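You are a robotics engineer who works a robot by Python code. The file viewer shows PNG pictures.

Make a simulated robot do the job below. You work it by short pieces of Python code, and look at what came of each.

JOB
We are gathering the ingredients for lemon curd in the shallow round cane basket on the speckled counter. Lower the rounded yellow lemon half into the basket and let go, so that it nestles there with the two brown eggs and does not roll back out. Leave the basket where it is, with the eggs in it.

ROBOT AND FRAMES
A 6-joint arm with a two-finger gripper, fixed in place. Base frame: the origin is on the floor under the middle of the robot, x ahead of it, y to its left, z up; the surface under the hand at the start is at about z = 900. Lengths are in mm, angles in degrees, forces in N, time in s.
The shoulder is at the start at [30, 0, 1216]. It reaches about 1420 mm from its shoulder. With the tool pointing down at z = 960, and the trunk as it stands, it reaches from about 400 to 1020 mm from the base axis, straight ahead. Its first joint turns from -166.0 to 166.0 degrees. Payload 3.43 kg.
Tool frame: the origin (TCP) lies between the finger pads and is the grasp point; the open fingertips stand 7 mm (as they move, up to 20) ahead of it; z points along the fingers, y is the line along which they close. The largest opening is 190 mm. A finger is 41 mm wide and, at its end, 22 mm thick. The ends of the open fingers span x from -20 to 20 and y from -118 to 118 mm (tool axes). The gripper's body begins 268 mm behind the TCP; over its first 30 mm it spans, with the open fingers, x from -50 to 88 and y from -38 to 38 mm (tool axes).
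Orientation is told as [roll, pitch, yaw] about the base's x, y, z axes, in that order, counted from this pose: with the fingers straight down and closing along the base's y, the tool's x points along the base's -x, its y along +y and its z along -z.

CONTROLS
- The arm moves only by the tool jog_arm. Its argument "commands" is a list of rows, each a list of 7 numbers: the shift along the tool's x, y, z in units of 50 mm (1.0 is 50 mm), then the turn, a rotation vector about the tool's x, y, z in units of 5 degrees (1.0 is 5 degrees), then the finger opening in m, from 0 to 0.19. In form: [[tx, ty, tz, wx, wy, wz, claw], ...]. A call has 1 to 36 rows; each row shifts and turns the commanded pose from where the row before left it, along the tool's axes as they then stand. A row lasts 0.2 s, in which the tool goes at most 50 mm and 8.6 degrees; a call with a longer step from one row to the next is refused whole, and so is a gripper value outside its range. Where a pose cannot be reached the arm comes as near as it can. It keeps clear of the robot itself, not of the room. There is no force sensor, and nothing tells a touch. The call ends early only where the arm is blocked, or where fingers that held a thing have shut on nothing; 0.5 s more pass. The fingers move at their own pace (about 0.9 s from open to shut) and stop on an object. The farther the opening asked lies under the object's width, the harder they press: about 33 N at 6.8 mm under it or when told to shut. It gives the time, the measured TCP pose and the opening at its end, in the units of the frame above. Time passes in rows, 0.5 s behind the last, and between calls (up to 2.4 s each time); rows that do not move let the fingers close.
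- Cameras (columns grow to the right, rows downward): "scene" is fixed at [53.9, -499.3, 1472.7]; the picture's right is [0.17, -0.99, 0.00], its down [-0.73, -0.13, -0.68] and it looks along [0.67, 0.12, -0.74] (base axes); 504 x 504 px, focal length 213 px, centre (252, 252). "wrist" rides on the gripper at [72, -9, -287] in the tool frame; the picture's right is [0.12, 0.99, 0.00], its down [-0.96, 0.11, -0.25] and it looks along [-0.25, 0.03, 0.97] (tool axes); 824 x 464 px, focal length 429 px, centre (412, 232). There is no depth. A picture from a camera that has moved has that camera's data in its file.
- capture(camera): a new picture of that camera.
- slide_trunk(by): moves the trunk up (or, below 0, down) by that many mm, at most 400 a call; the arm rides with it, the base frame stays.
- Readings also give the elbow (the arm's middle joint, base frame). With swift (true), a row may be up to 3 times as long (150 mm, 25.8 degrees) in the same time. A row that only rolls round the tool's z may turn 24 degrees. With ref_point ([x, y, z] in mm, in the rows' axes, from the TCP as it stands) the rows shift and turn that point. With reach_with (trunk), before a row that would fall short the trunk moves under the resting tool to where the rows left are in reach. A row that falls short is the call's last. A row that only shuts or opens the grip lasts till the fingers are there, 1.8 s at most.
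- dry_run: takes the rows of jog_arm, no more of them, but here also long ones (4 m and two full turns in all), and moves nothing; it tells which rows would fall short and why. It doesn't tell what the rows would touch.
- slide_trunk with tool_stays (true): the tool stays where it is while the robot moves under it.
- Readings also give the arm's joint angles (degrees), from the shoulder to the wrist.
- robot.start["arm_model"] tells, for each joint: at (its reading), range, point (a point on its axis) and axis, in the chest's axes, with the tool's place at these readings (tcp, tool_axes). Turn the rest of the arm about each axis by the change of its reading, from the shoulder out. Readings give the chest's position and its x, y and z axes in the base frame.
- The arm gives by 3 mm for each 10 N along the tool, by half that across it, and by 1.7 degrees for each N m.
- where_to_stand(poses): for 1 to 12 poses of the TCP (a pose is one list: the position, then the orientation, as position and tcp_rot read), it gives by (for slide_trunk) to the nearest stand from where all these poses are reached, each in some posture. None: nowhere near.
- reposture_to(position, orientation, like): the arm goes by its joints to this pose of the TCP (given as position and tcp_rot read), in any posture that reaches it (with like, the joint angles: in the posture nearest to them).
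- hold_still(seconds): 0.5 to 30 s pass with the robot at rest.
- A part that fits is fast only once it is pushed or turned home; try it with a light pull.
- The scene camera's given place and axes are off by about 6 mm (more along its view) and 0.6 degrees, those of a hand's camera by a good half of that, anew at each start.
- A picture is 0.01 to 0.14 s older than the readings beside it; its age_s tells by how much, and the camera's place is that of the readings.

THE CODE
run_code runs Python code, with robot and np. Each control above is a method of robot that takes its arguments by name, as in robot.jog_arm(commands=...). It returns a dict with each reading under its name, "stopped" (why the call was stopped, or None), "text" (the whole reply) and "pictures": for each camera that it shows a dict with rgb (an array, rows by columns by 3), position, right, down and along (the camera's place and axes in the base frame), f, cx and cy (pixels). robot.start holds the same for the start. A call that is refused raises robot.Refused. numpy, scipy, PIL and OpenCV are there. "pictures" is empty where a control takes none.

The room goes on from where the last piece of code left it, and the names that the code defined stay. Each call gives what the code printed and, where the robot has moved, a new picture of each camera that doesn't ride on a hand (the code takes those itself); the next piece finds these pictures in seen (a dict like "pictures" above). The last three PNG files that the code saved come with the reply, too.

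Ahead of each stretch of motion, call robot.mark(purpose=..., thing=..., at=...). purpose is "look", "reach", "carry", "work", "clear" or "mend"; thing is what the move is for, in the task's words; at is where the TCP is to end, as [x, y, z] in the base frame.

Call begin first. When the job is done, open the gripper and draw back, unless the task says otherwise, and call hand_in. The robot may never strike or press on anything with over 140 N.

Request:
begin()

```text
The code runs in /workdir/runs/start0.
time_s: 0.0
position: [461.4, -419.7, 1239.3]
tcp_rot: [0.0, 0.1, 0.0]
finger_gap: 190.2
joint angles: [44.2, 14.0, 0.0, 95.7, 0.0, 70.4, -44.2]
elbow: [160.5, -125.1, 1756.3]
trunk travel left (down, up): [-193.0, 247.0]
chest position: [0.7, -0.6, 1214.1]
chest axes: [[1.0, 0.0004, -0.0005], [-0.0004, 1.0, 0.0], [0.0005, 0.0, 1.0]]
at 0 s; pictures: scene
```

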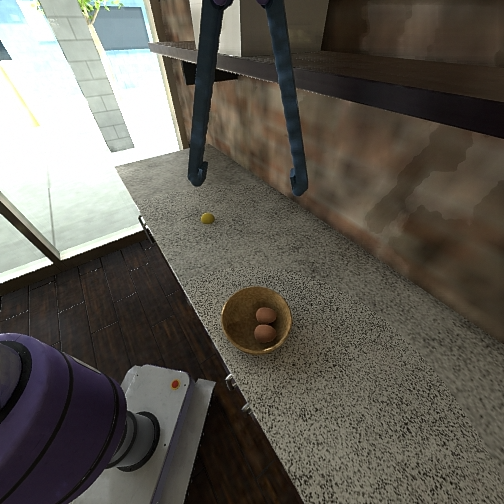

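```python
from PIL import Image
print({k:v for k,v in robot.start.items() if k not in ('pictures',)})
s=robot.capture(camera='scene')['pictures']['scene']
w=robot.capture(camera='wrist')['pictures']['wrist']
for p in (s,w): print({k:v for k,v in p.items() if k!='rgb'})
Image.fromarray(s['rgb']).resize((1512,1512),Image.BICUBIC).save('s.png')
Image.fromarray(w['rgb']).resize((1648,928),Image.BICUBIC).save('w.png')
def ray(p,u,v):
    d=np.array(p['along'])+np.array(p['right'])*(u-p['cx'])/p['f']+np.array(p['down'])*(v-p['cy'])/p['f']
    return np.array(p['position']),d/np.linalg.norm(d)
def onz(p,u,v,z):
    o,d=ray(p,u,v); return o+d*(z-o[2])/d[2]
def proj(p,X):
    d=np.array(X)-np.array(p['position']); z=d@np.array(p['along'])
    return np.array([p['cx']+p['f']*(d@np.array(p['right']))/z,p['cy']+p['f']*(d@np.array(p['down']))/z])
print(onz(s,207,218,915),onz(s,257,320,950))
```

```text
{'stopped': None, 'text': 'time_s: 0.0\nposition: [461.4, -419.7, 1239.3]\ntcp_rot: [0.0, 0.1, 0.0]\nfinger_gap: 190.2\njoint angles: [44.2, 14.0, 0.0, 95.7, 0.0, 70.4, -44.2]\nelbow: [160.5, -125.1, 1756.3]\ntrunk travel left (down, up): [-193.0, 247.0]\nchest position: [0.7, -0.6, 1214.1]\nchest axes: [[1.0, 0.0004, -0.0005], [-0.0004, 1.0, 0.0], [0.0005, 0.0, 1.0]]', 'time_s': 0.0, 'position': [461.4, -419.7, 1239.3], 'tcp_rot': [0.0, 0.1, 0.0], 'finger_gap': 190.2, 'joint angles': [44.2, 14.0, 0.0, 95.7, 0.0, 70.4, -44.2], 'elbow': [160.5, -125.1, 1756.3], 'trunk travel left (down, up)': [-193.0, 247.0], 'chest position': [0.7, -0.6, 1214.1], 'chest axes': [[1.0, 0.0004, -0.0005], [-0.0004, 1.0, 0.0], [0.0005, 0.0, 1.0]], 'arm_model': {'at': [44.18, 13.99, 0.0, 95.66, 0.0, 70.35, -44.21], 'range': [[-164.0, 164.0], [-84.0, 118.0], [0.0, 0.0], [2.0, 147.0], [-164.0, 164.0], [-115.0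, 115.0], [-172.0, 172.0]], 'point': [[29.5, 0.0, -176.5], [29.4, 0.1, 1.5], [59.0, -28.8, 167.5], [159.3, -126.4, 543.8], [263.0, -227.3, 540.0], [460.6, -419.2, 441.8], [460.6, -419.2, 371.8]], 'axis': [[0.0005, 0.0, -1.0], [0.6969, 0.7171, 0.0003], [0.0, 0.0, 0.0], [0.6969, 0.7171, 0.0003], [0.6756, -0.6564, -0.3358], [0.6969, 0.7171, 0.0003], [0.0005, -0.0001, -1.0]], 'slides': [False, False, False, False, False, False, False], 'tcp': [460.8, -419.2, 26.8], 'tool_axes': [[-1.0, -0.0006, -0.0005], [-0.0006, 1.0, -0.0001], [0.0005, -0.0001, -1.0]]}}
{'position': array([  53.9, -499.3, 1472.7]), 'right': array([ 0.1707, -0.9853,  0.    ]), 'down': array([-0.726 , -0.1258, -0.6761]), 'along': array([ 0.6662,  0.1154, -0.7368]), 'f': 213.3, 'cx': 252.0, 'cy': 252.0, 'age_s': 0.092}
{'position': array([ 388.5, -427.9, 1526.2]), 'right': array([-0.1201,  0.9928, -0.0015]), 'down': array([0.9622, 0.1168, 0.2459]), 'along': array([ 0.2443,  0.0281, -0.9693]), 'f': 429.2, 'cx': 412.0, 'cy': 232.0, 'age_s': 0.024}
[ 715.22795471 -194.90974847  915.        ] [ 294.71307657 -470.65047255  950.        ]
at 0 s; pictures: s.png, w.png
```

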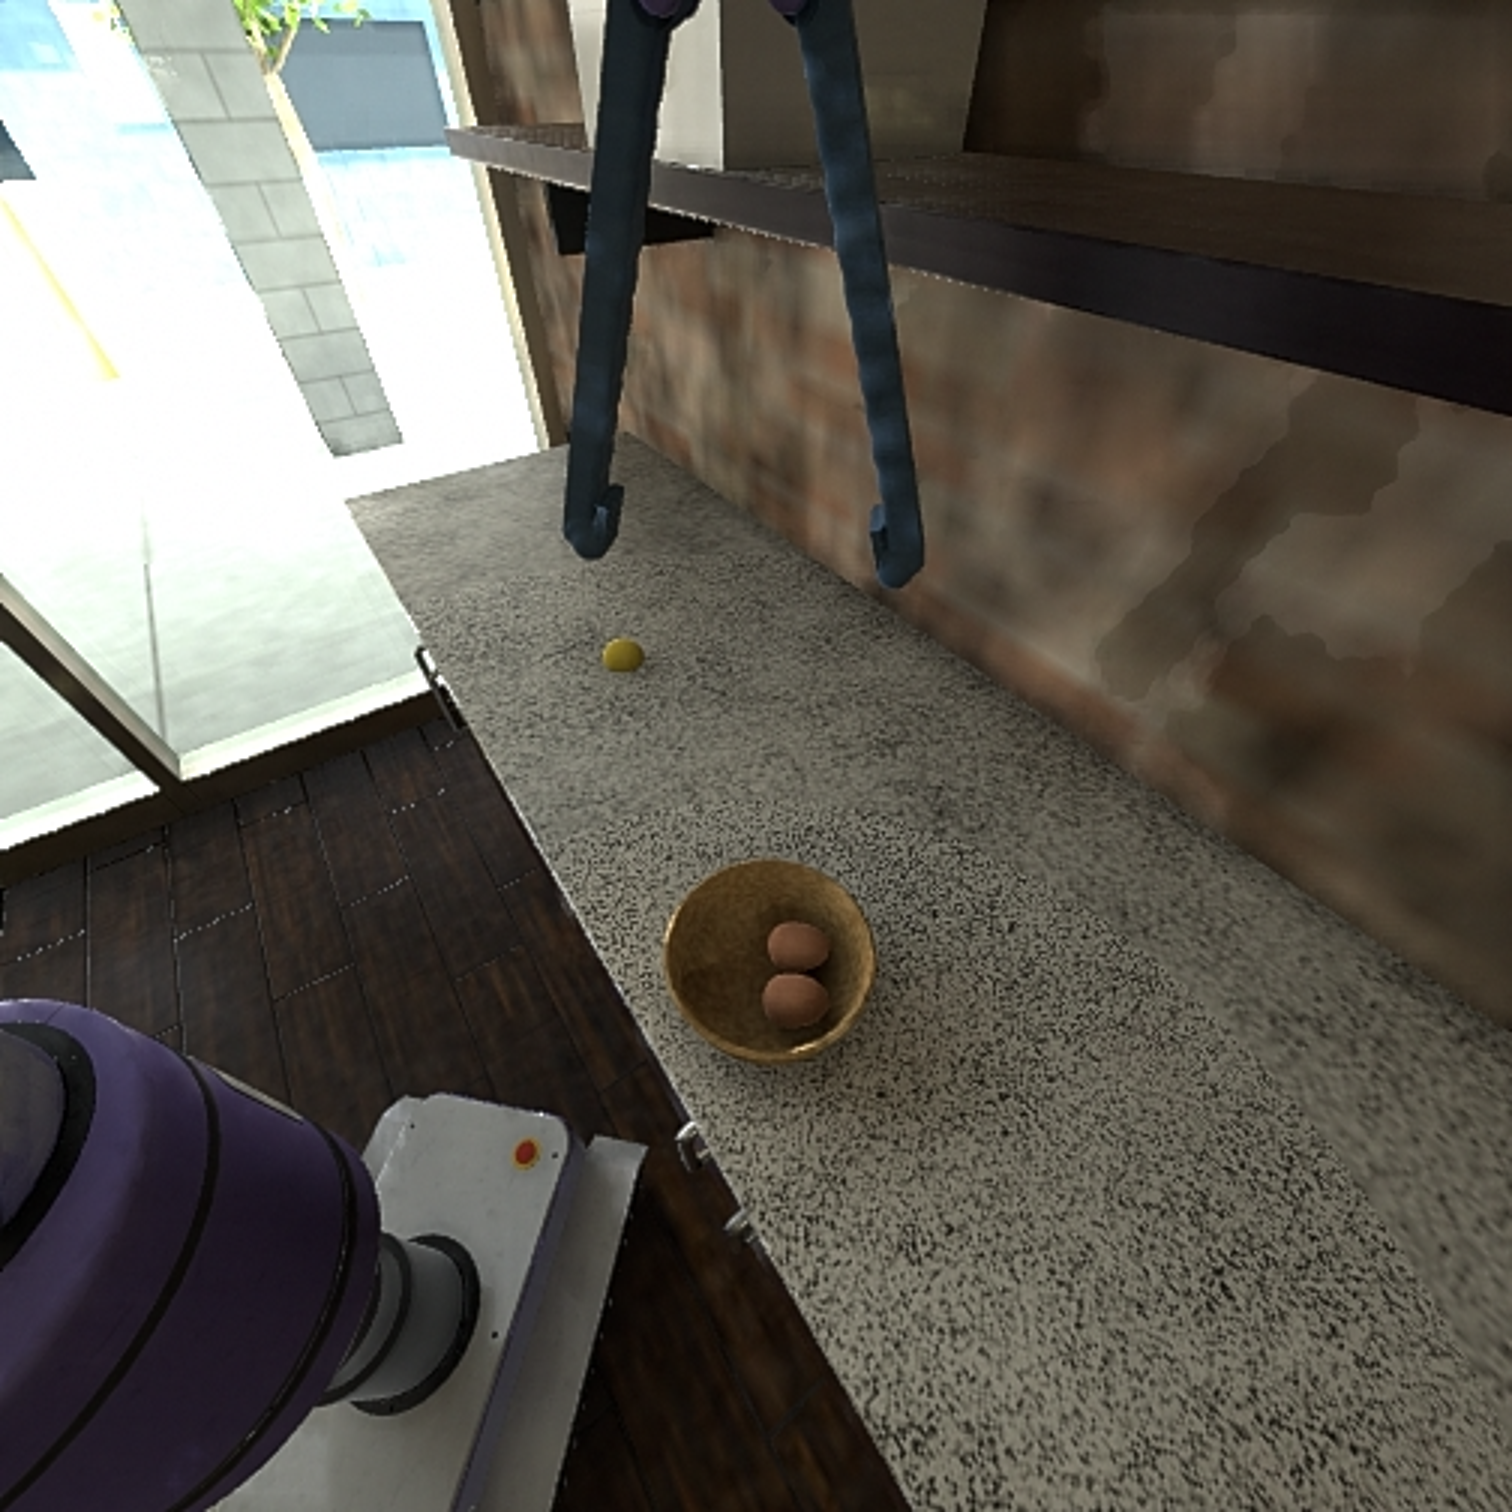

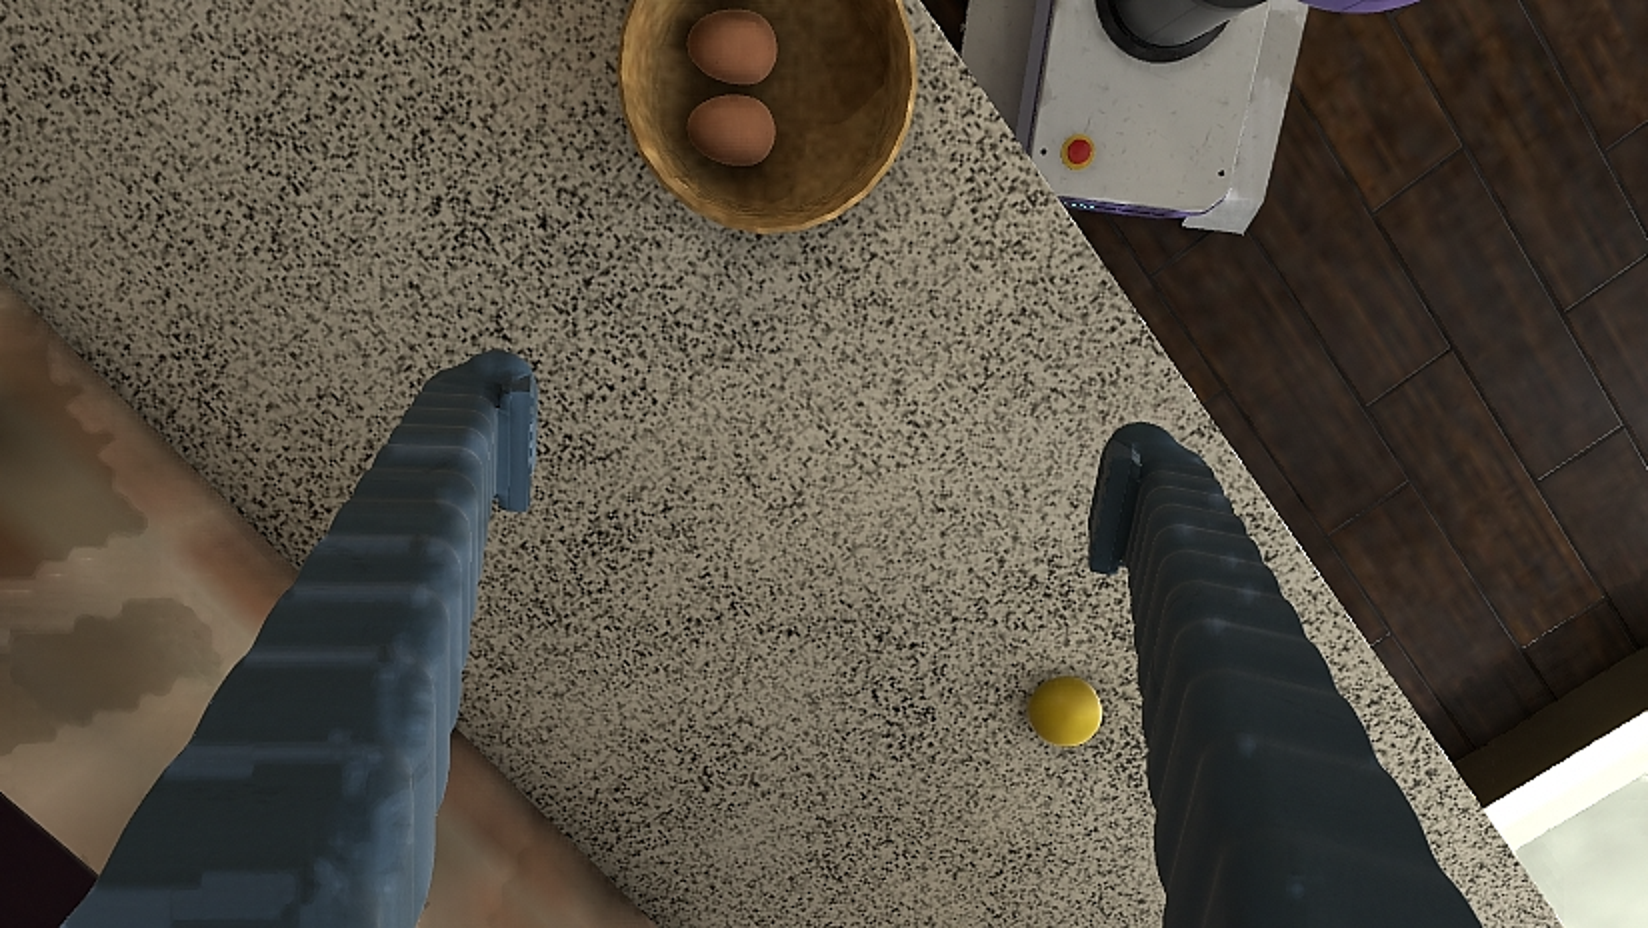

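```python
import cv2
def crop(p,u,v,r,k,name,gain=1.0):
    im=Image.fromarray(np.clip(p['rgb']*gain,0,255).astype(np.uint8)).crop((u-r,v-r,u+r,v+r)).resize((2*r*k,2*r*k),Image.BICUBIC)
    if name: im.save(name)
    return im
a=crop(s,207,218,20,20,None); b=crop(w,532,355,40,10,None)
im=Image.new('RGB',(1600,800)); im.paste(a,(0,0)); im.paste(b,(800,0)); im.save('a.png')
a=crop(s,257,320,50,8,None,1.5); b=crop(w,384,50,100,4,None,1.5)
im=Image.new('RGB',(1600,800)); im.paste(a,(0,0)); im.paste(b,(800,0)); im.save('b.png')
def tri(obs):
    A=np.zeros((3,3));B=np.zeros(3)
    for p,u,v in obs:
        o,d=ray(p,u,v); M=np.eye(3)-np.outer(d,d); A+=M;B+=M@o
    X=np.linalg.solve(A,B)
    return X,[np.round(proj(p,X)-[u,v],1) for p,u,v in obs]
print('lemon',tri([(s,623/3,655/3),(w,1065/2,711/2)]))
print('egg1',tri([(s,798/3,946/3),(w,731/2,130/2)]))
print('egg2',tri([(s,795/3,1001/3),(w,733/2,47/2)]))
print('estop',tri([(s,526/3,1153/3),(w,1078/2,151/2)]))
```

```text
lemon (array([ 725.29316122, -192.83275511,  905.10755158]), [array([-0., -0.]), array([-0.1, -0. ])])
egg1 (array([ 322.2515288 , -494.6966633 ,  929.62732401]), [array([ 1.2, -0.1]), array([ 2.5, -0.2])])
egg2 (array([ 272.4267697 , -498.36128642,  928.77344658]), [array([ 1.2, -0.1]), array([ 2.4, -0.2])])
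estop (array([217.16410951, -89.93565131, 255.0456584 ]), [array([ 0.6, -0. ]), array([ 1.1, -0.2])])
at 0 s; pictures: a.png, b.png
```

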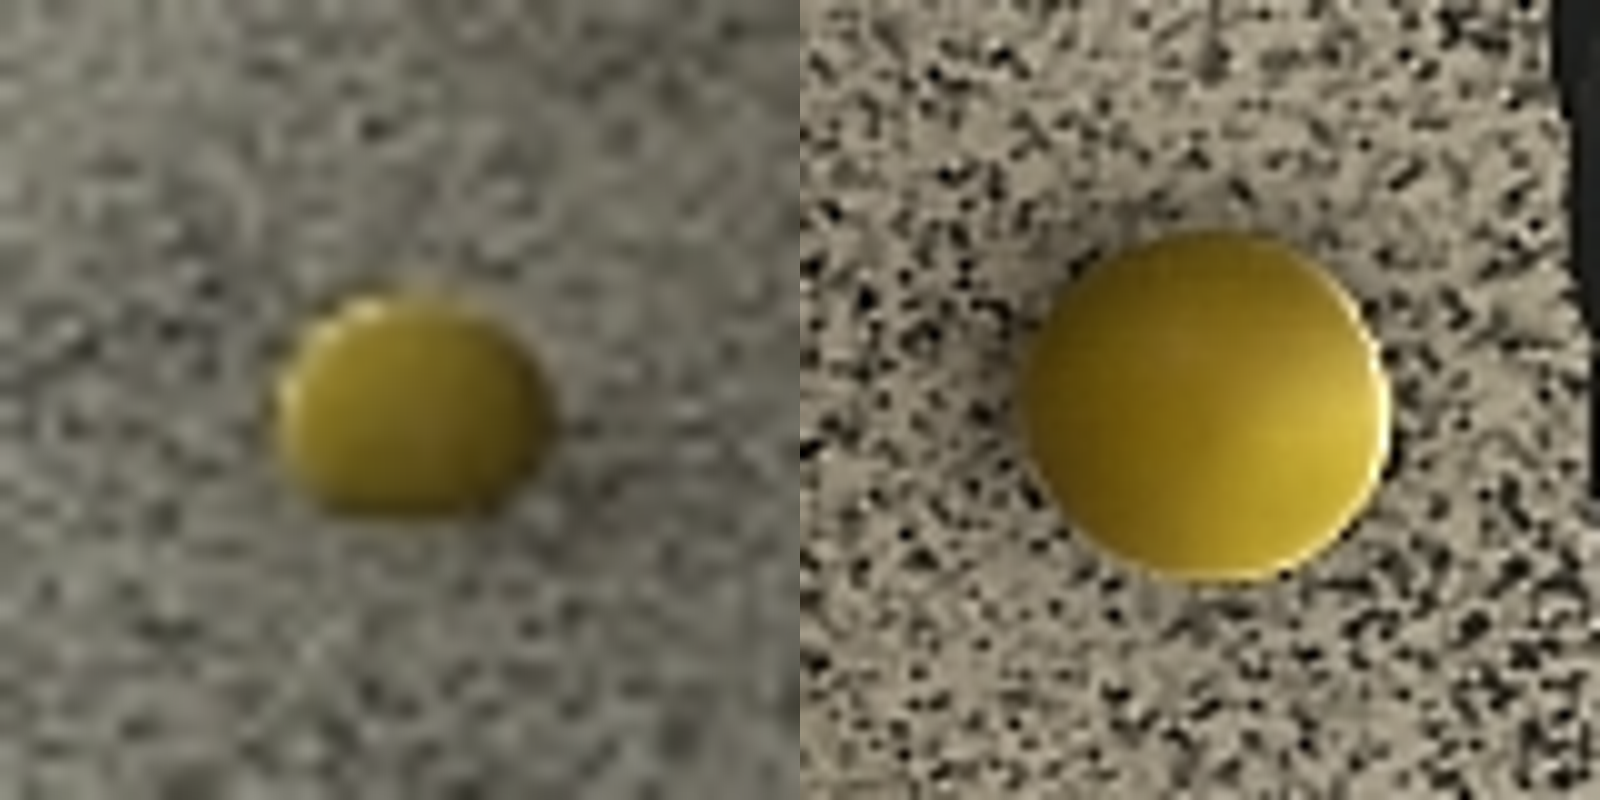

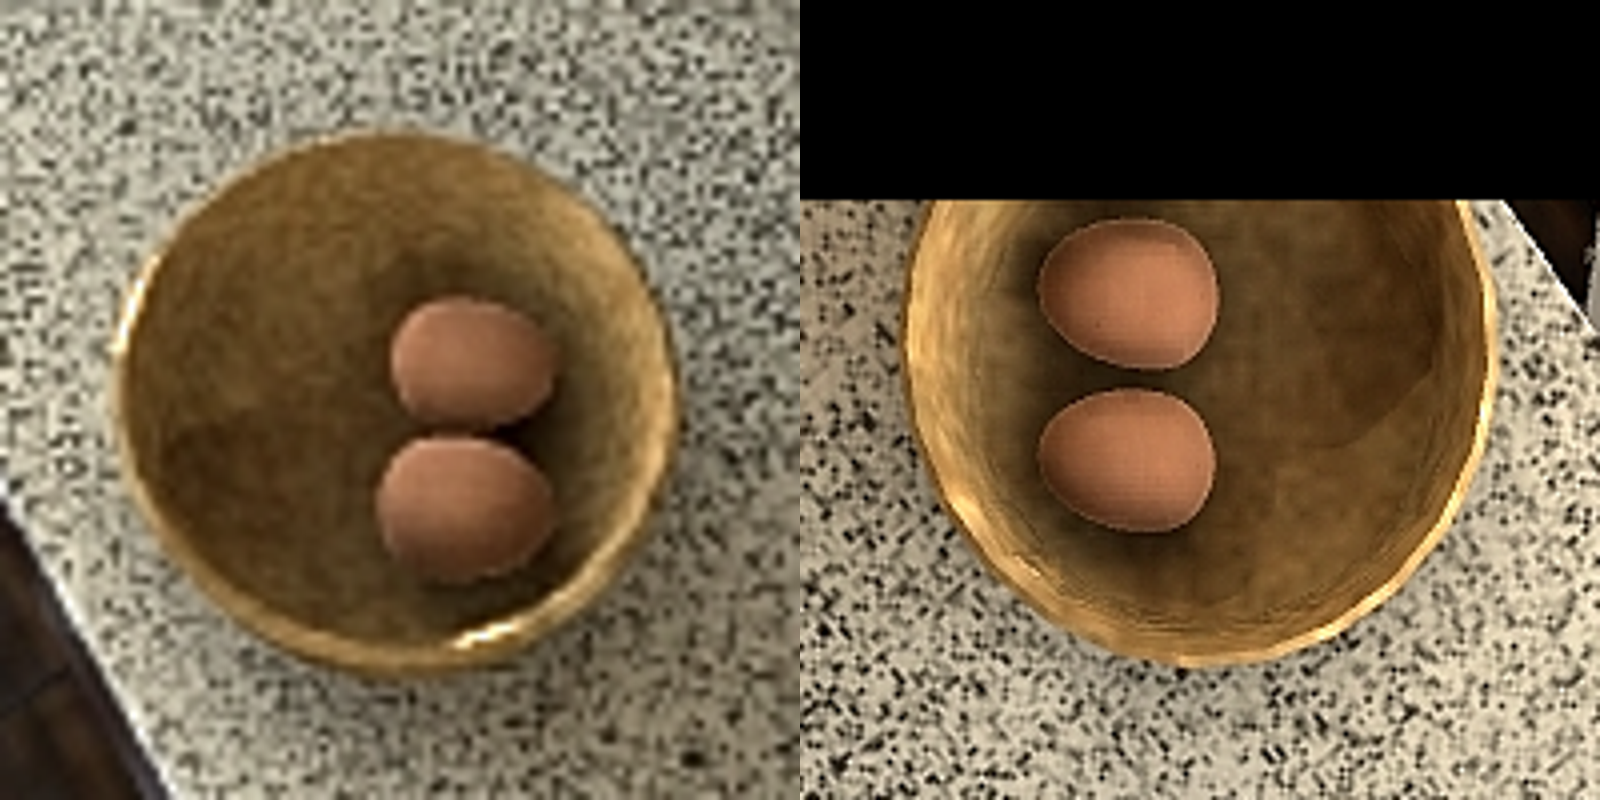

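```python
def ortho(p,z,x0,x1,y0,y1,res=1.0):
    xs=np.arange(x1,x0,-res); ys=np.arange(y1,y0,-res)
    X,Y=np.meshgrid(xs,ys,indexing='ij')
    D=np.stack([X,Y,np.full_like(X,z)],-1)-p['position']
    zz=D@p['along']
    u=p['cx']+p['f']*(D@p['right'])/zz-0.5; v=p['cy']+p['f']*(D@p['down'])/zz-0.5
    return cv2.remap(p['rgb'],u.astype(np.float32),v.astype(np.float32),cv2.INTER_CUBIC)
o1=ortho(s,900,100.,1000.,-900.,0.); o2=ortho(w,900,100.,1000.,-900.,0.)
Image.fromarray(np.hstack([o1,o2])).save('a.png')
# front edge, wall
print('front',onz(w,920/2,0,900),onz(w,1560/2,925/2,900))
print('wall',onz(w,0,275/2,900),onz(w,655/2,925/2,900))
print('front s',onz(s,345/3,500/3,900),onz(s,910/3,1510/3,900))
print('wall s',onz(s,625/3,432/3,900),onz(s,1510/3,1030/3,900))
# shelf: line in two pictures
def plane(p,a,b):
    o,d1=ray(p,*a);_,d2=ray(p,*b);n=np.cross(d1,d2);n/=np.linalg.norm(n);return n,n@o
n1,c1=plane(s,(450/3,153/3),(1510/3,413/3)); n2,c2=plane(w,(0,795/2),(97/2,877/2))
for x in (400,700,1000):
    print('shelf',np.linalg.solve(np.array([n1,n2,[1,0,0]]),[c1,c2,x]))
# rim fit
from scipy.optimize import least_squares
rs=[(207+u/8,270+v/8) for u,v in [(400,130),(540,175),(640,280),(682,400),(640,550),(540,640),(400,678),(270,635),(160,520),(115,390),(160,250),(270,162)]]
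rw=[(284+(u-800)/4,-50+v/4) for u,v in [(935,205),(906,340),(945,510),(1050,620),(1200,667),(1340,632),(1460,510),(1499,340),(1472,205)]]
def res(q):
    r=[]
    for p,pts in((s,rs),(w,rw)):
        for u,v in pts:
            X=onz(p,u,v,q[2]); r.append(np.hypot(X[0]-q[0],X[1]-q[1])-q[3])
    return r
f=least_squares(res,[295,-470,960,95]);print(f.x,np.round(f.fun,1))
```

```text
front [ 224.20026077 -384.73142924  900.        ] [879.93790649 275.61934825 900.        ]
wall [  479.01863537 -1010.36962506   900.        ] [ 975.60312395 -506.18645742  900.        ]
front s [1094.1366914   481.45484748  900.        ] [  -1.43760021 -600.12063572  900.        ]
wall s [1504.04759232   53.56152523  900.        ] [  364.42345642 -1112.82164226   900.        ]
shelf [ 400.         -680.84682937 1384.02398218]
shelf [ 700.         -376.54245969 1383.07303894]
shelf [1000.          -72.23809    1382.12209571]
[ 296.06516374 -471.35293455  967.2713531    88.91883631] [ 1.2 -2.5 -4.7 -2.1 -1.1 -0.3  1.7 -0.6 -2.3  1.6  2.   0.2  2.   2.3
  3.3  1.6  0.4 -0.7 -1.2 -1.3  0.4]
at 0 s; pictures: a.png
```

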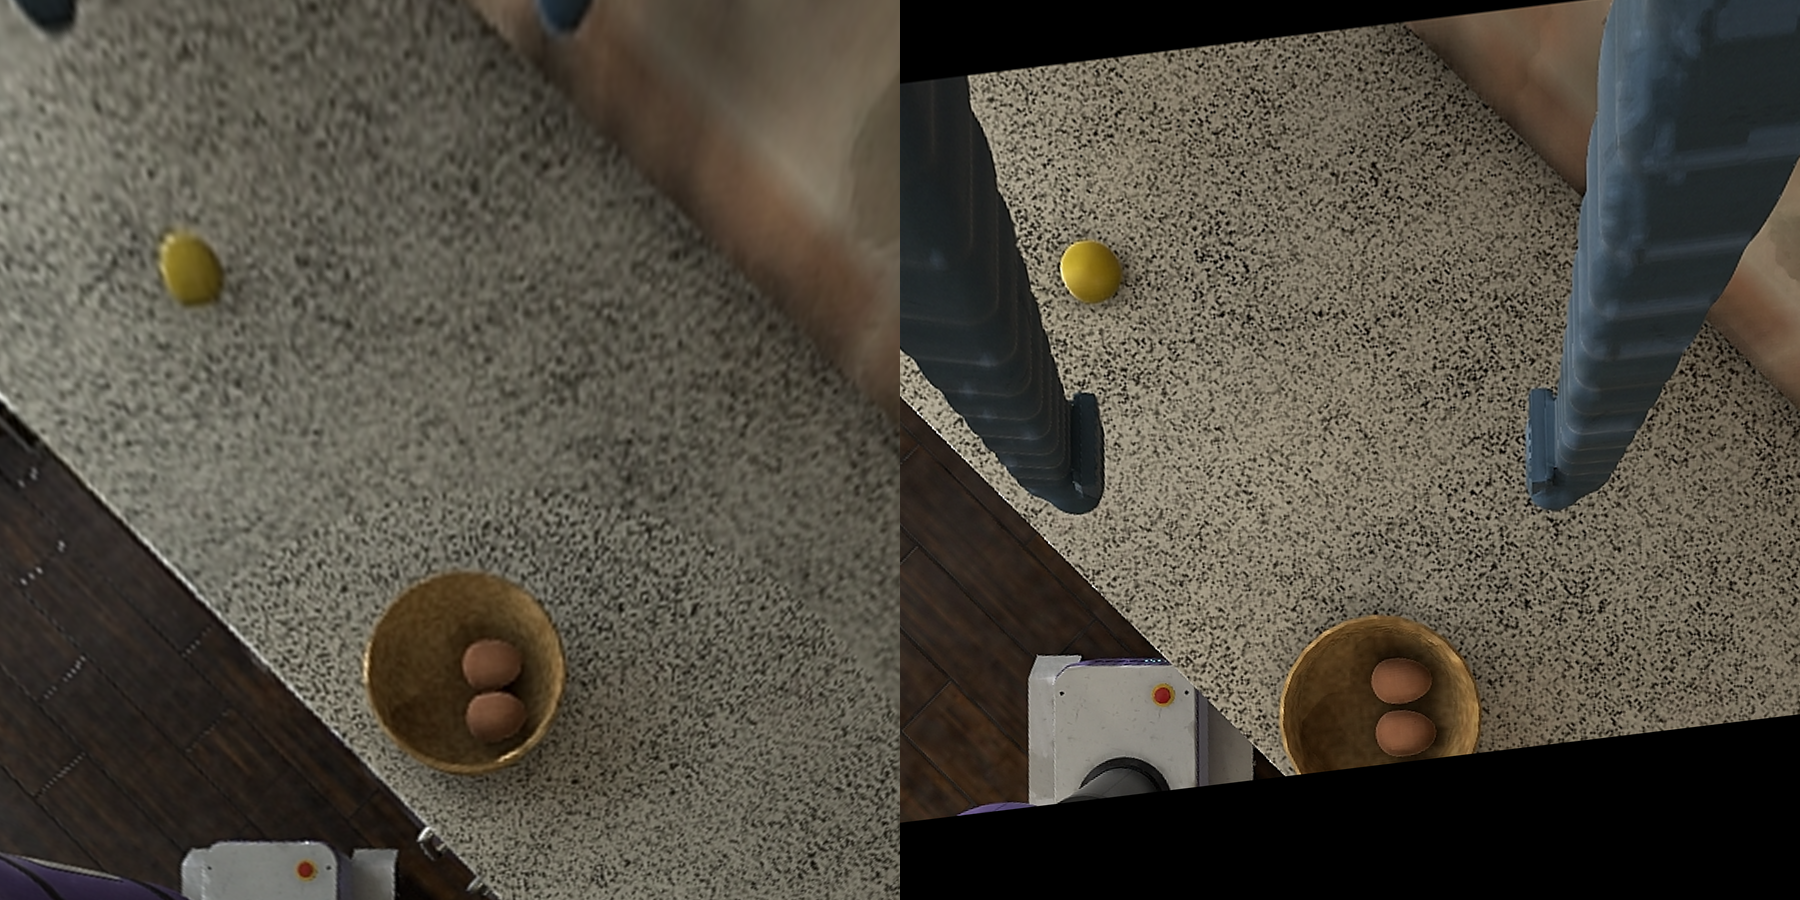

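```python
from scipy.spatial.transform import Rotation as Rot, Slerp
from scipy.interpolate import CubicSpline
R0=np.diag([-1.,1,-1])
def RM(rpy): return Rot.from_euler('xyz',rpy,degrees=True).as_matrix()@R0
def rows_from(P,Rs,G):
    rows=[]
    for i in range(1,len(P)):
        t=Rs[i-1].T@(P[i]-P[i-1])/50
        wv=np.degrees(Rot.from_matrix(Rs[i-1].T@Rs[i]).as_rotvec())/5
        rows.append([*map(float,t),*map(float,wv),float(G[i])])
    return rows
def bez(C,t):
    C=[np.array(c,float) for c in C]
    while len(C)>1: C=[(1-t)*a+t*b for a,b in zip(C[:-1],C[1:])]
    return C[0]
def path(st,ctrl,rpy,g0,g1,n):
    t=np.linspace(0,1,n+1); u=t*t*(3-2*t)
    P=[bez([st['position']]+list(ctrl),x) for x in u]
    sl=Slerp([0,1],Rot.from_matrix([RM(st['tcp_rot']),RM(rpy)]))
    return rows_from(P,sl(u).as_matrix(),g0+(g1-g0)*u)
st=robot.start
rg=[0,-8,-45]
L=np.array([721,-195,921.])
pre=L-RM(rg)[:,2]*85
print(pre)
rows=path(st,[pre-RM(rg)[:,2]*130,pre],rg,0.19,0.09,16)
print(np.round(rows,2))
print(robot.dry_run(commands=rows)['text'])
print(robot.where_to_stand(poses=[[*L,*rg],[296,-437,930,0,0,-86],[296,-437,1100,0,0,-86]])['text'])
a=crop(s,199,172,25,16,None,2); b=crop(s,298,180,25,16,None,2)
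im=Image.new('RGB',(1600,800)); im.paste(a,(0,0)); im.paste(b,(800,0)); im.save('a.png')
a=crop(w,245,215,50,8,None,2); b=crop(w,570,250,50,8,None,2)
im=Image.new('RGB',(1600,800)); im.paste(a,(0,0)); im.paste(b,(800,0)); im.save('b.png')
```

```text
[ 712.63512931 -186.63512931 1005.17278584]
[[-0.11  0.11  0.05  0.01 -0.02  0.1   0.19]
 [-0.29  0.31  0.13  0.02 -0.05  0.29  0.19]
 [-0.42  0.47  0.21  0.03 -0.08  0.44  0.18]
 [-0.49  0.59  0.28  0.04 -0.1   0.57  0.17]
 [-0.51  0.66  0.34  0.05 -0.12  0.68  0.17]
 [-0.47  0.69  0.39  0.05 -0.13  0.76  0.16]
 [-0.4   0.68  0.42  0.06 -0.14  0.81  0.15]
 [-0.31  0.62  0.44  0.06 -0.14  0.84  0.14]
 [-0.22  0.53  0.45  0.06 -0.14  0.84  0.13]
 [-0.14  0.42  0.44  0.06 -0.14  0.81  0.12]
 [-0.08  0.3   0.42  0.05 -0.13  0.76  0.11]
 [-0.04  0.19  0.38  0.05 -0.12  0.68  0.11]
 [-0.01  0.11  0.33  0.04 -0.1   0.57  0.1 ]
 [-0.    0.04  0.25  0.03 -0.08  0.44  0.09]
 [-0.    0.01  0.16  0.02 -0.05  0.29  0.09]
 [-0.    0.    0.06  0.01 -0.02  0.1   0.09]]
every row is in reach
by: 0.0
at 0 s; pictures: scene, a.png, b.png
```

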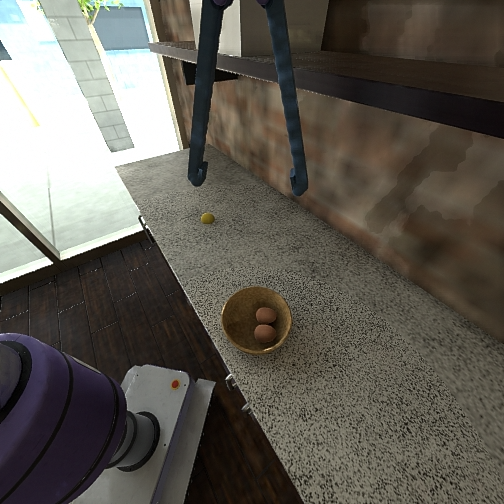

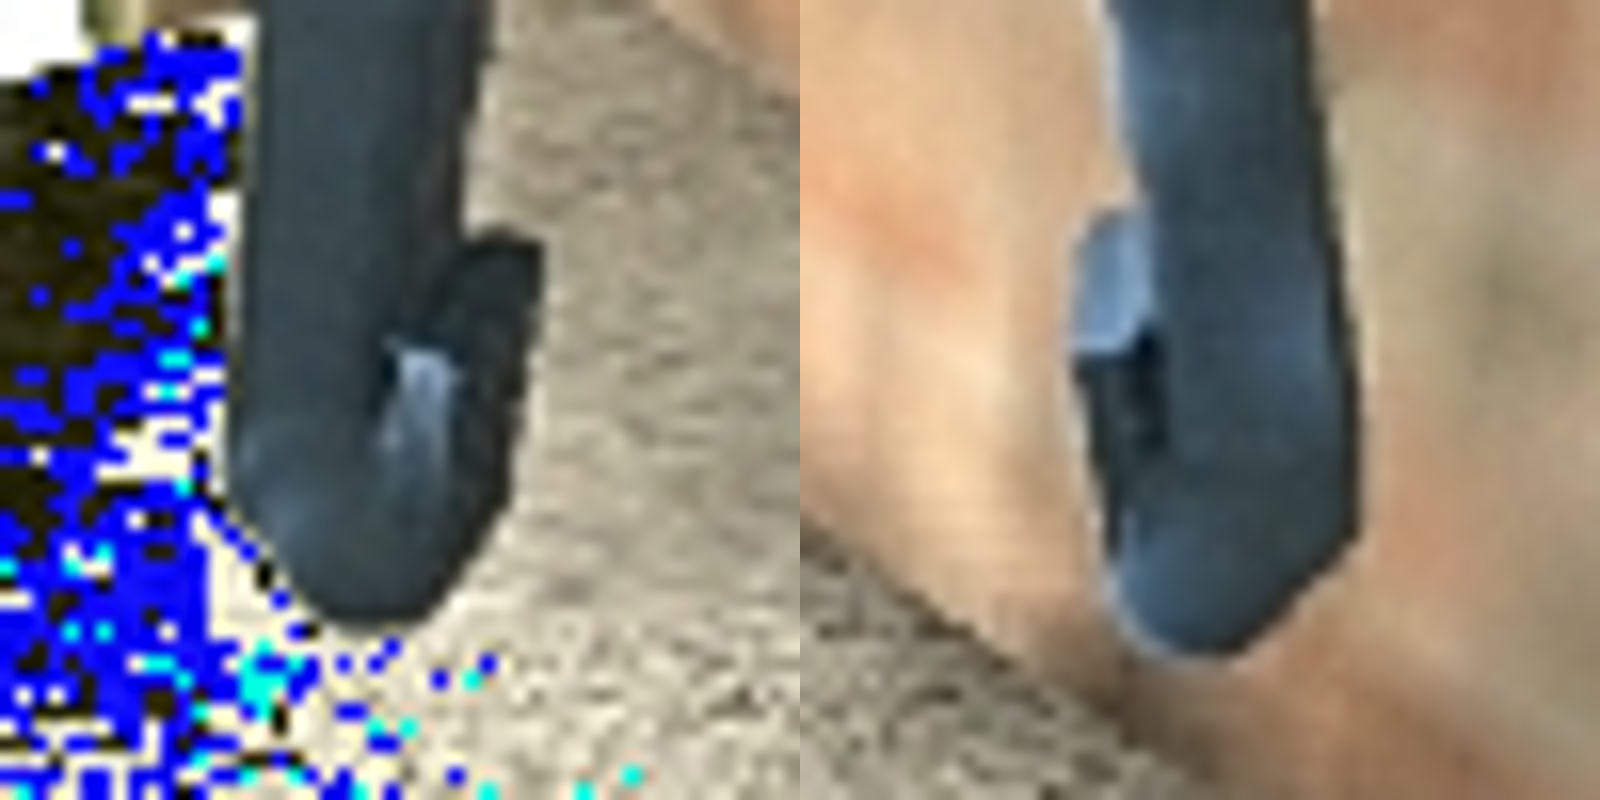

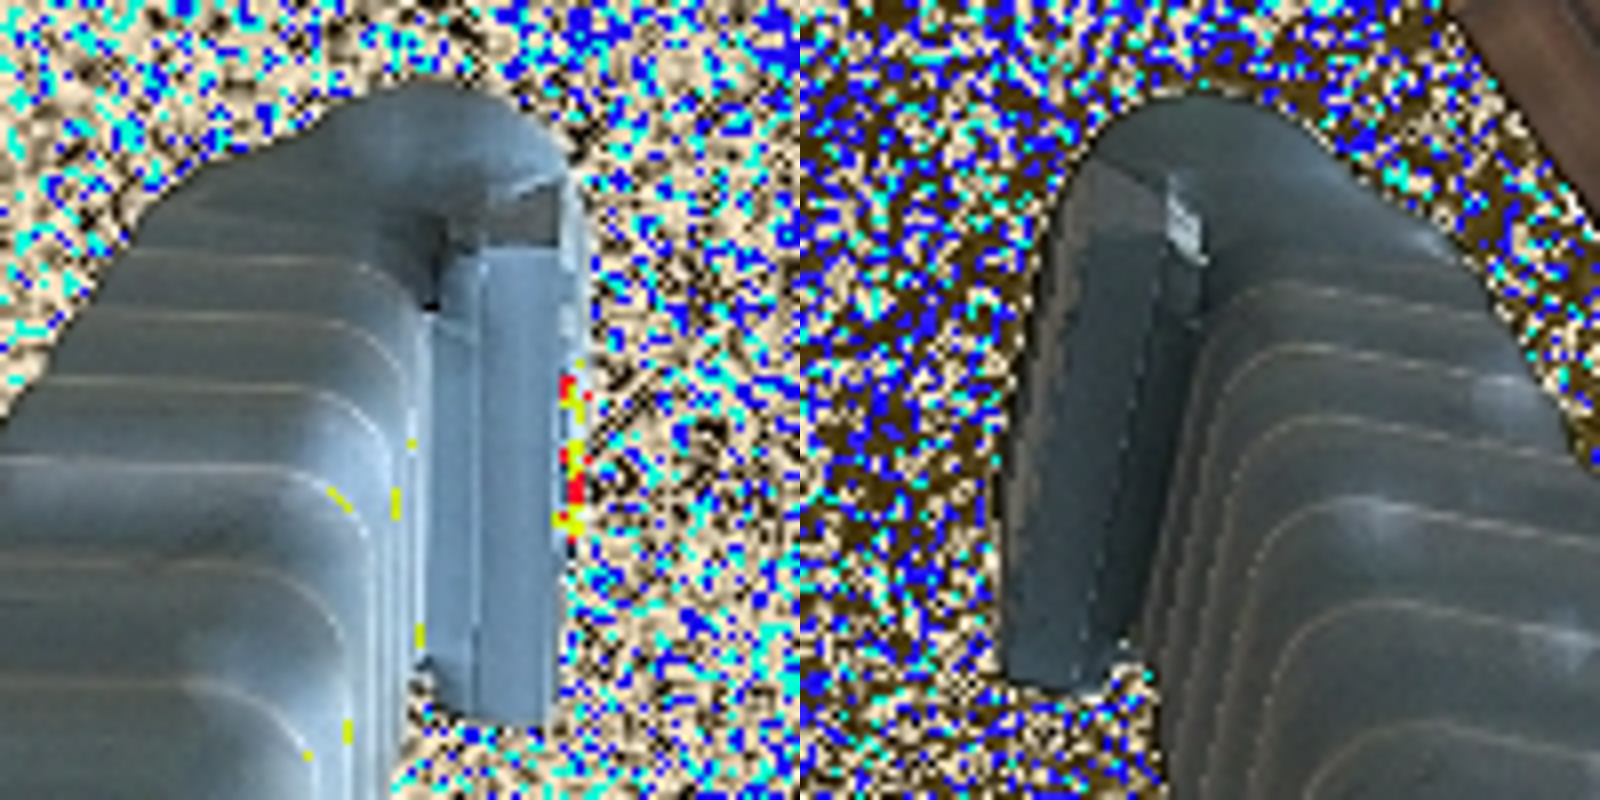

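```python
robot.mark(purpose='reach',thing='lemon half',at=[float(x) for x in L])
st=robot.jog_arm(commands=rows); print(st['text'])
st1=st
w1=robot.capture(camera='wrist')['pictures']['wrist']; s1=robot.capture(camera='scene')['pictures']['scene']
Image.fromarray(w1['rgb']).resize((1648,928),Image.BICUBIC).save('w.png')
crop(s1,210,130,120,5,'s.png')
print({k:v for k,v in w1.items() if k!='rgb'})
```

```text
time_s: 4.3
position: [712.7, -186.2, 1006.2]
tcp_rot: [0.2, -8.3, -44.9]
finger_gap: 90.7
joint angles: [12.8, 29.3, 0.0, 105.6, -6.9, 38.2, 37.3]
elbow: [342.2, -69.7, 1689.2]
joints allow a turn about the tool's z of: [130.0, -210.0]
trunk travel left (down, up): [-193.0, 247.0]
chest position: [0.8, -0.6, 1214.1]
chest axes: [[1.0, 0.0003, -0.0005], [-0.0003, 1.0, 0.0], [0.0005, 0.0, 1.0]]
{'position': array([ 624.6, -112.6, 1281.4]), 'right': array([ 0.6159,  0.7877, -0.0151]), 'down': array([ 0.7309, -0.5641,  0.384 ]), 'along': array([ 0.2939, -0.2475, -0.9233]), 'f': 429.2, 'cx': 412.0, 'cy': 232.0, 'age_s': 0.028}
at 4 s; pictures: scene, w.png, s.png
```

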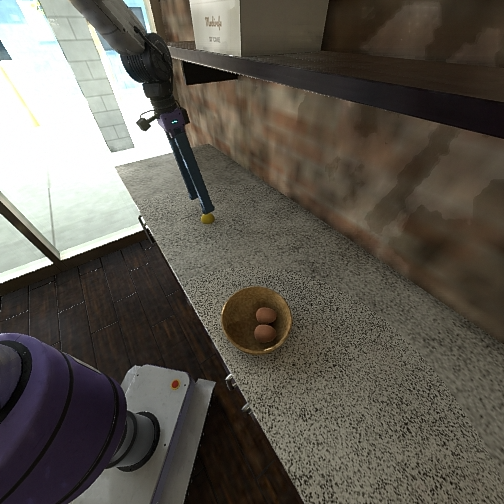

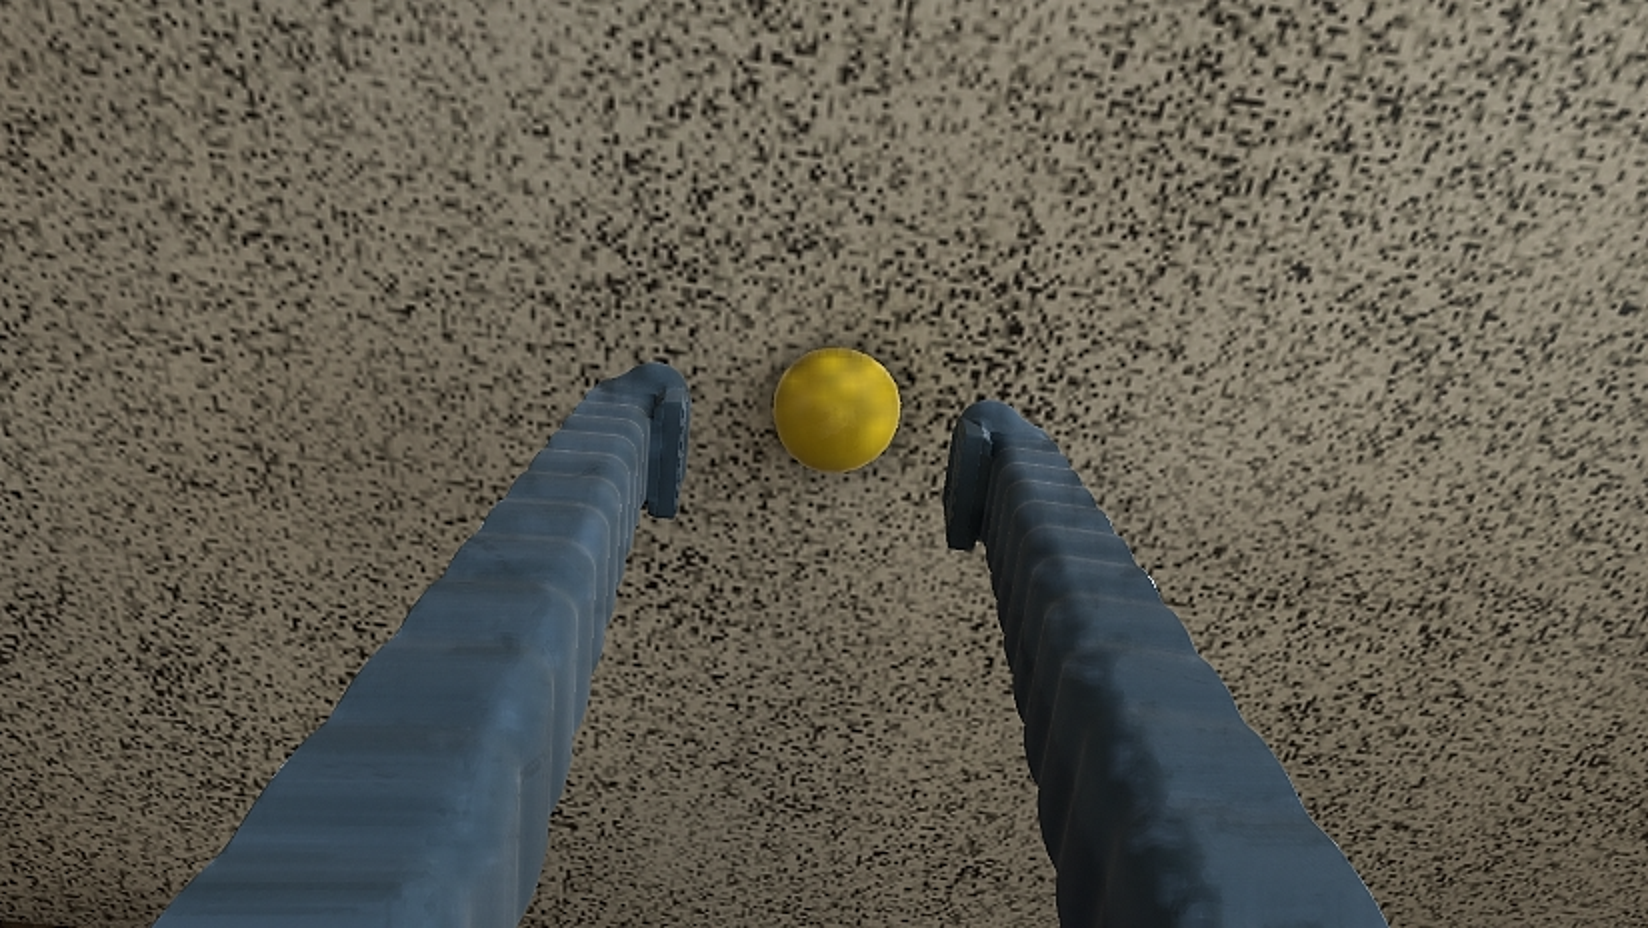

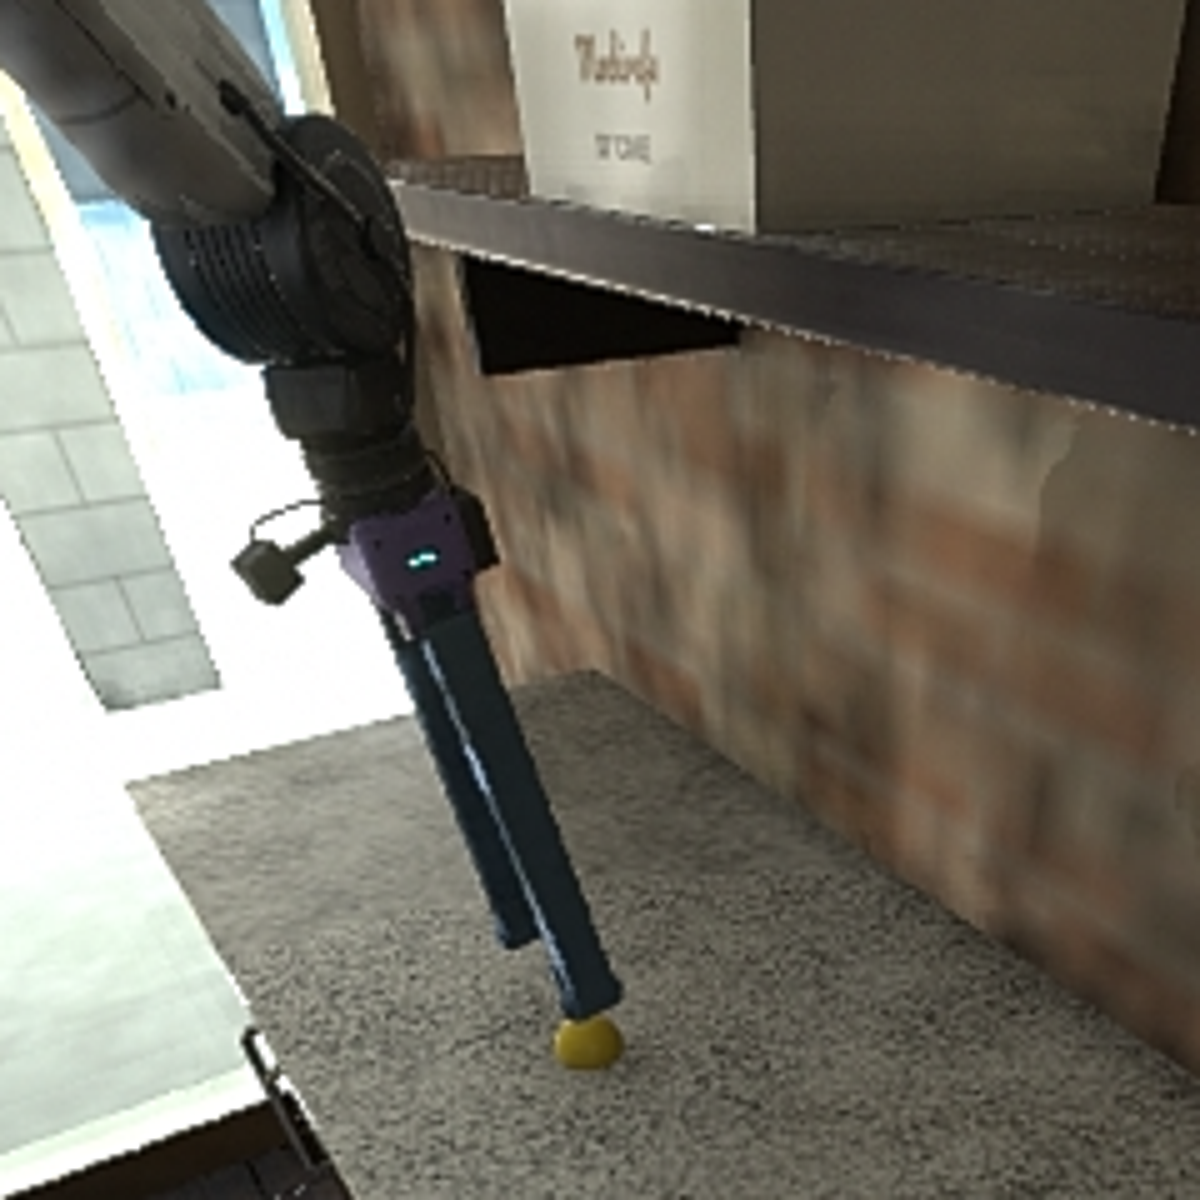

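```python
def gray(o):
    g=cv2.cvtColor(o,cv2.COLOR_RGB2GRAY).astype(np.float32); return cv2.GaussianBlur(g,(0,0),1.0)-cv2.GaussianBlur(g,(0,0),8)
def matches(pa,pb,box,z=900,step=30,h=22,m=22,th=0.55):
    x0,x1,y0,y1=map(float,box)
    A=gray(ortho(pa,z,x0,x1,y0,y1));B=gray(ortho(pb,z,x0,x1,y0,y1));out=[]
    for i in range(h+m,A.shape[0]-h-m,step):
        for j in range(h+m,A.shape[1]-h-m,step):
            T=A[i-h:i+h+1,j-h:j+h+1]
            if T.std()<2: continue
            r=cv2.matchTemplate(B[i-h-m:i+h+m+1,j-h-m:j+h+m+1],T,cv2.TM_CCOEFF_NORMED)
            a,b=np.unravel_index(r.argmax(),r.shape)
            if r[a,b]<th or min(a,b)==0 or max(a,b)==2*m: continue
            da=a-m+0.5*(r[a-1,b]-r[a+1,b])/(r[a-1,b]-2*r[a,b]+r[a+1,b]); db=b-m+0.5*(r[a,b-1]-r[a,b+1])/(r[a,b-1]-2*r[a,b]+r[a,b+1])
            out.append([*proj(pa,[x1-i,y1-j,z]),*proj(pb,[x1-i-da,y1-j-db,z]),r[a,b],da,db])
    out=np.array(out); md=np.median(out[:,5:],0)
    return out[np.linalg.norm(out[:,5:]-md,axis=1)<6]
M01=matches(w,w1,(400,1000,-600,100))
X=np.array([tri([(w,*m[:2]),(w1,*m[2:4])])[0] for m in M01])
print(len(M01),np.percentile(X[:,2],[5,25,50,75,95]),np.median(M01[:,4:],0))
def lem(p,u,v,r):
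    c=p['rgb'][v-r:v+r,u-r:u+r].astype(np.float32); k=6
    c=cv2.resize(c,None,fx=k,fy=k,interpolation=cv2.INTER_CUBIC)
    sat=(np.minimum(c[...,0],c[...,1])-c[...,2])/(c[...,1]+8)
    m=(sat>0.42).astype(np.uint8)
    ct=max(cv2.findContours(m,cv2.RETR_EXTERNAL,cv2.CHAIN_APPROX_NONE)[0],key=cv2.contourArea)[:,0]
    return (ct+0.5)/k+[u-r,v-r]
c0=lem(w,532,355,30);c1=lem(w1,418,205,45);cs=lem(s,207,218,15)
E=[cv2.fitEllipse(c.astype(np.float32)) for c in (c0,c1,cs)];print(E)
print(tri([(w,*E[0][0]),(w1,*E[1][0])]))
print('tcp px',proj(w1,st['position']),proj(w,robot.start['position']))
crop(w1,412,225,100,7,'a.png',1.6)
a=crop(s1,203,208,25,16,None,1.5); a.save('b.png')
```

```text
157 [896.89467936 898.07122762 899.16733478 900.231049   901.05429908] [ 0.95221221 -1.29139212 -0.0866596 ]
[((532.0499877929688, 355.56591796875), (34.26736068725586, 35.75975799560547), 122.34856414794922), ((418.74078369140625, 204.8578338623047), (61.33953094482422, 63.81917190551758), 68.17247772216797), ((207.9212646484375, 218.8468017578125), (10.255985260009766, 12.688590049743652), 84.2978515625)]
(array([ 727.36590021, -192.3110969 ,  902.08643092]), [array([-0.1,  0.1]), array([-0.1, -0.3])])
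tcp px [412.63557998 232.33571646] [411.73334797 232.80211564]
at 4 s; pictures: a.png, b.png
```

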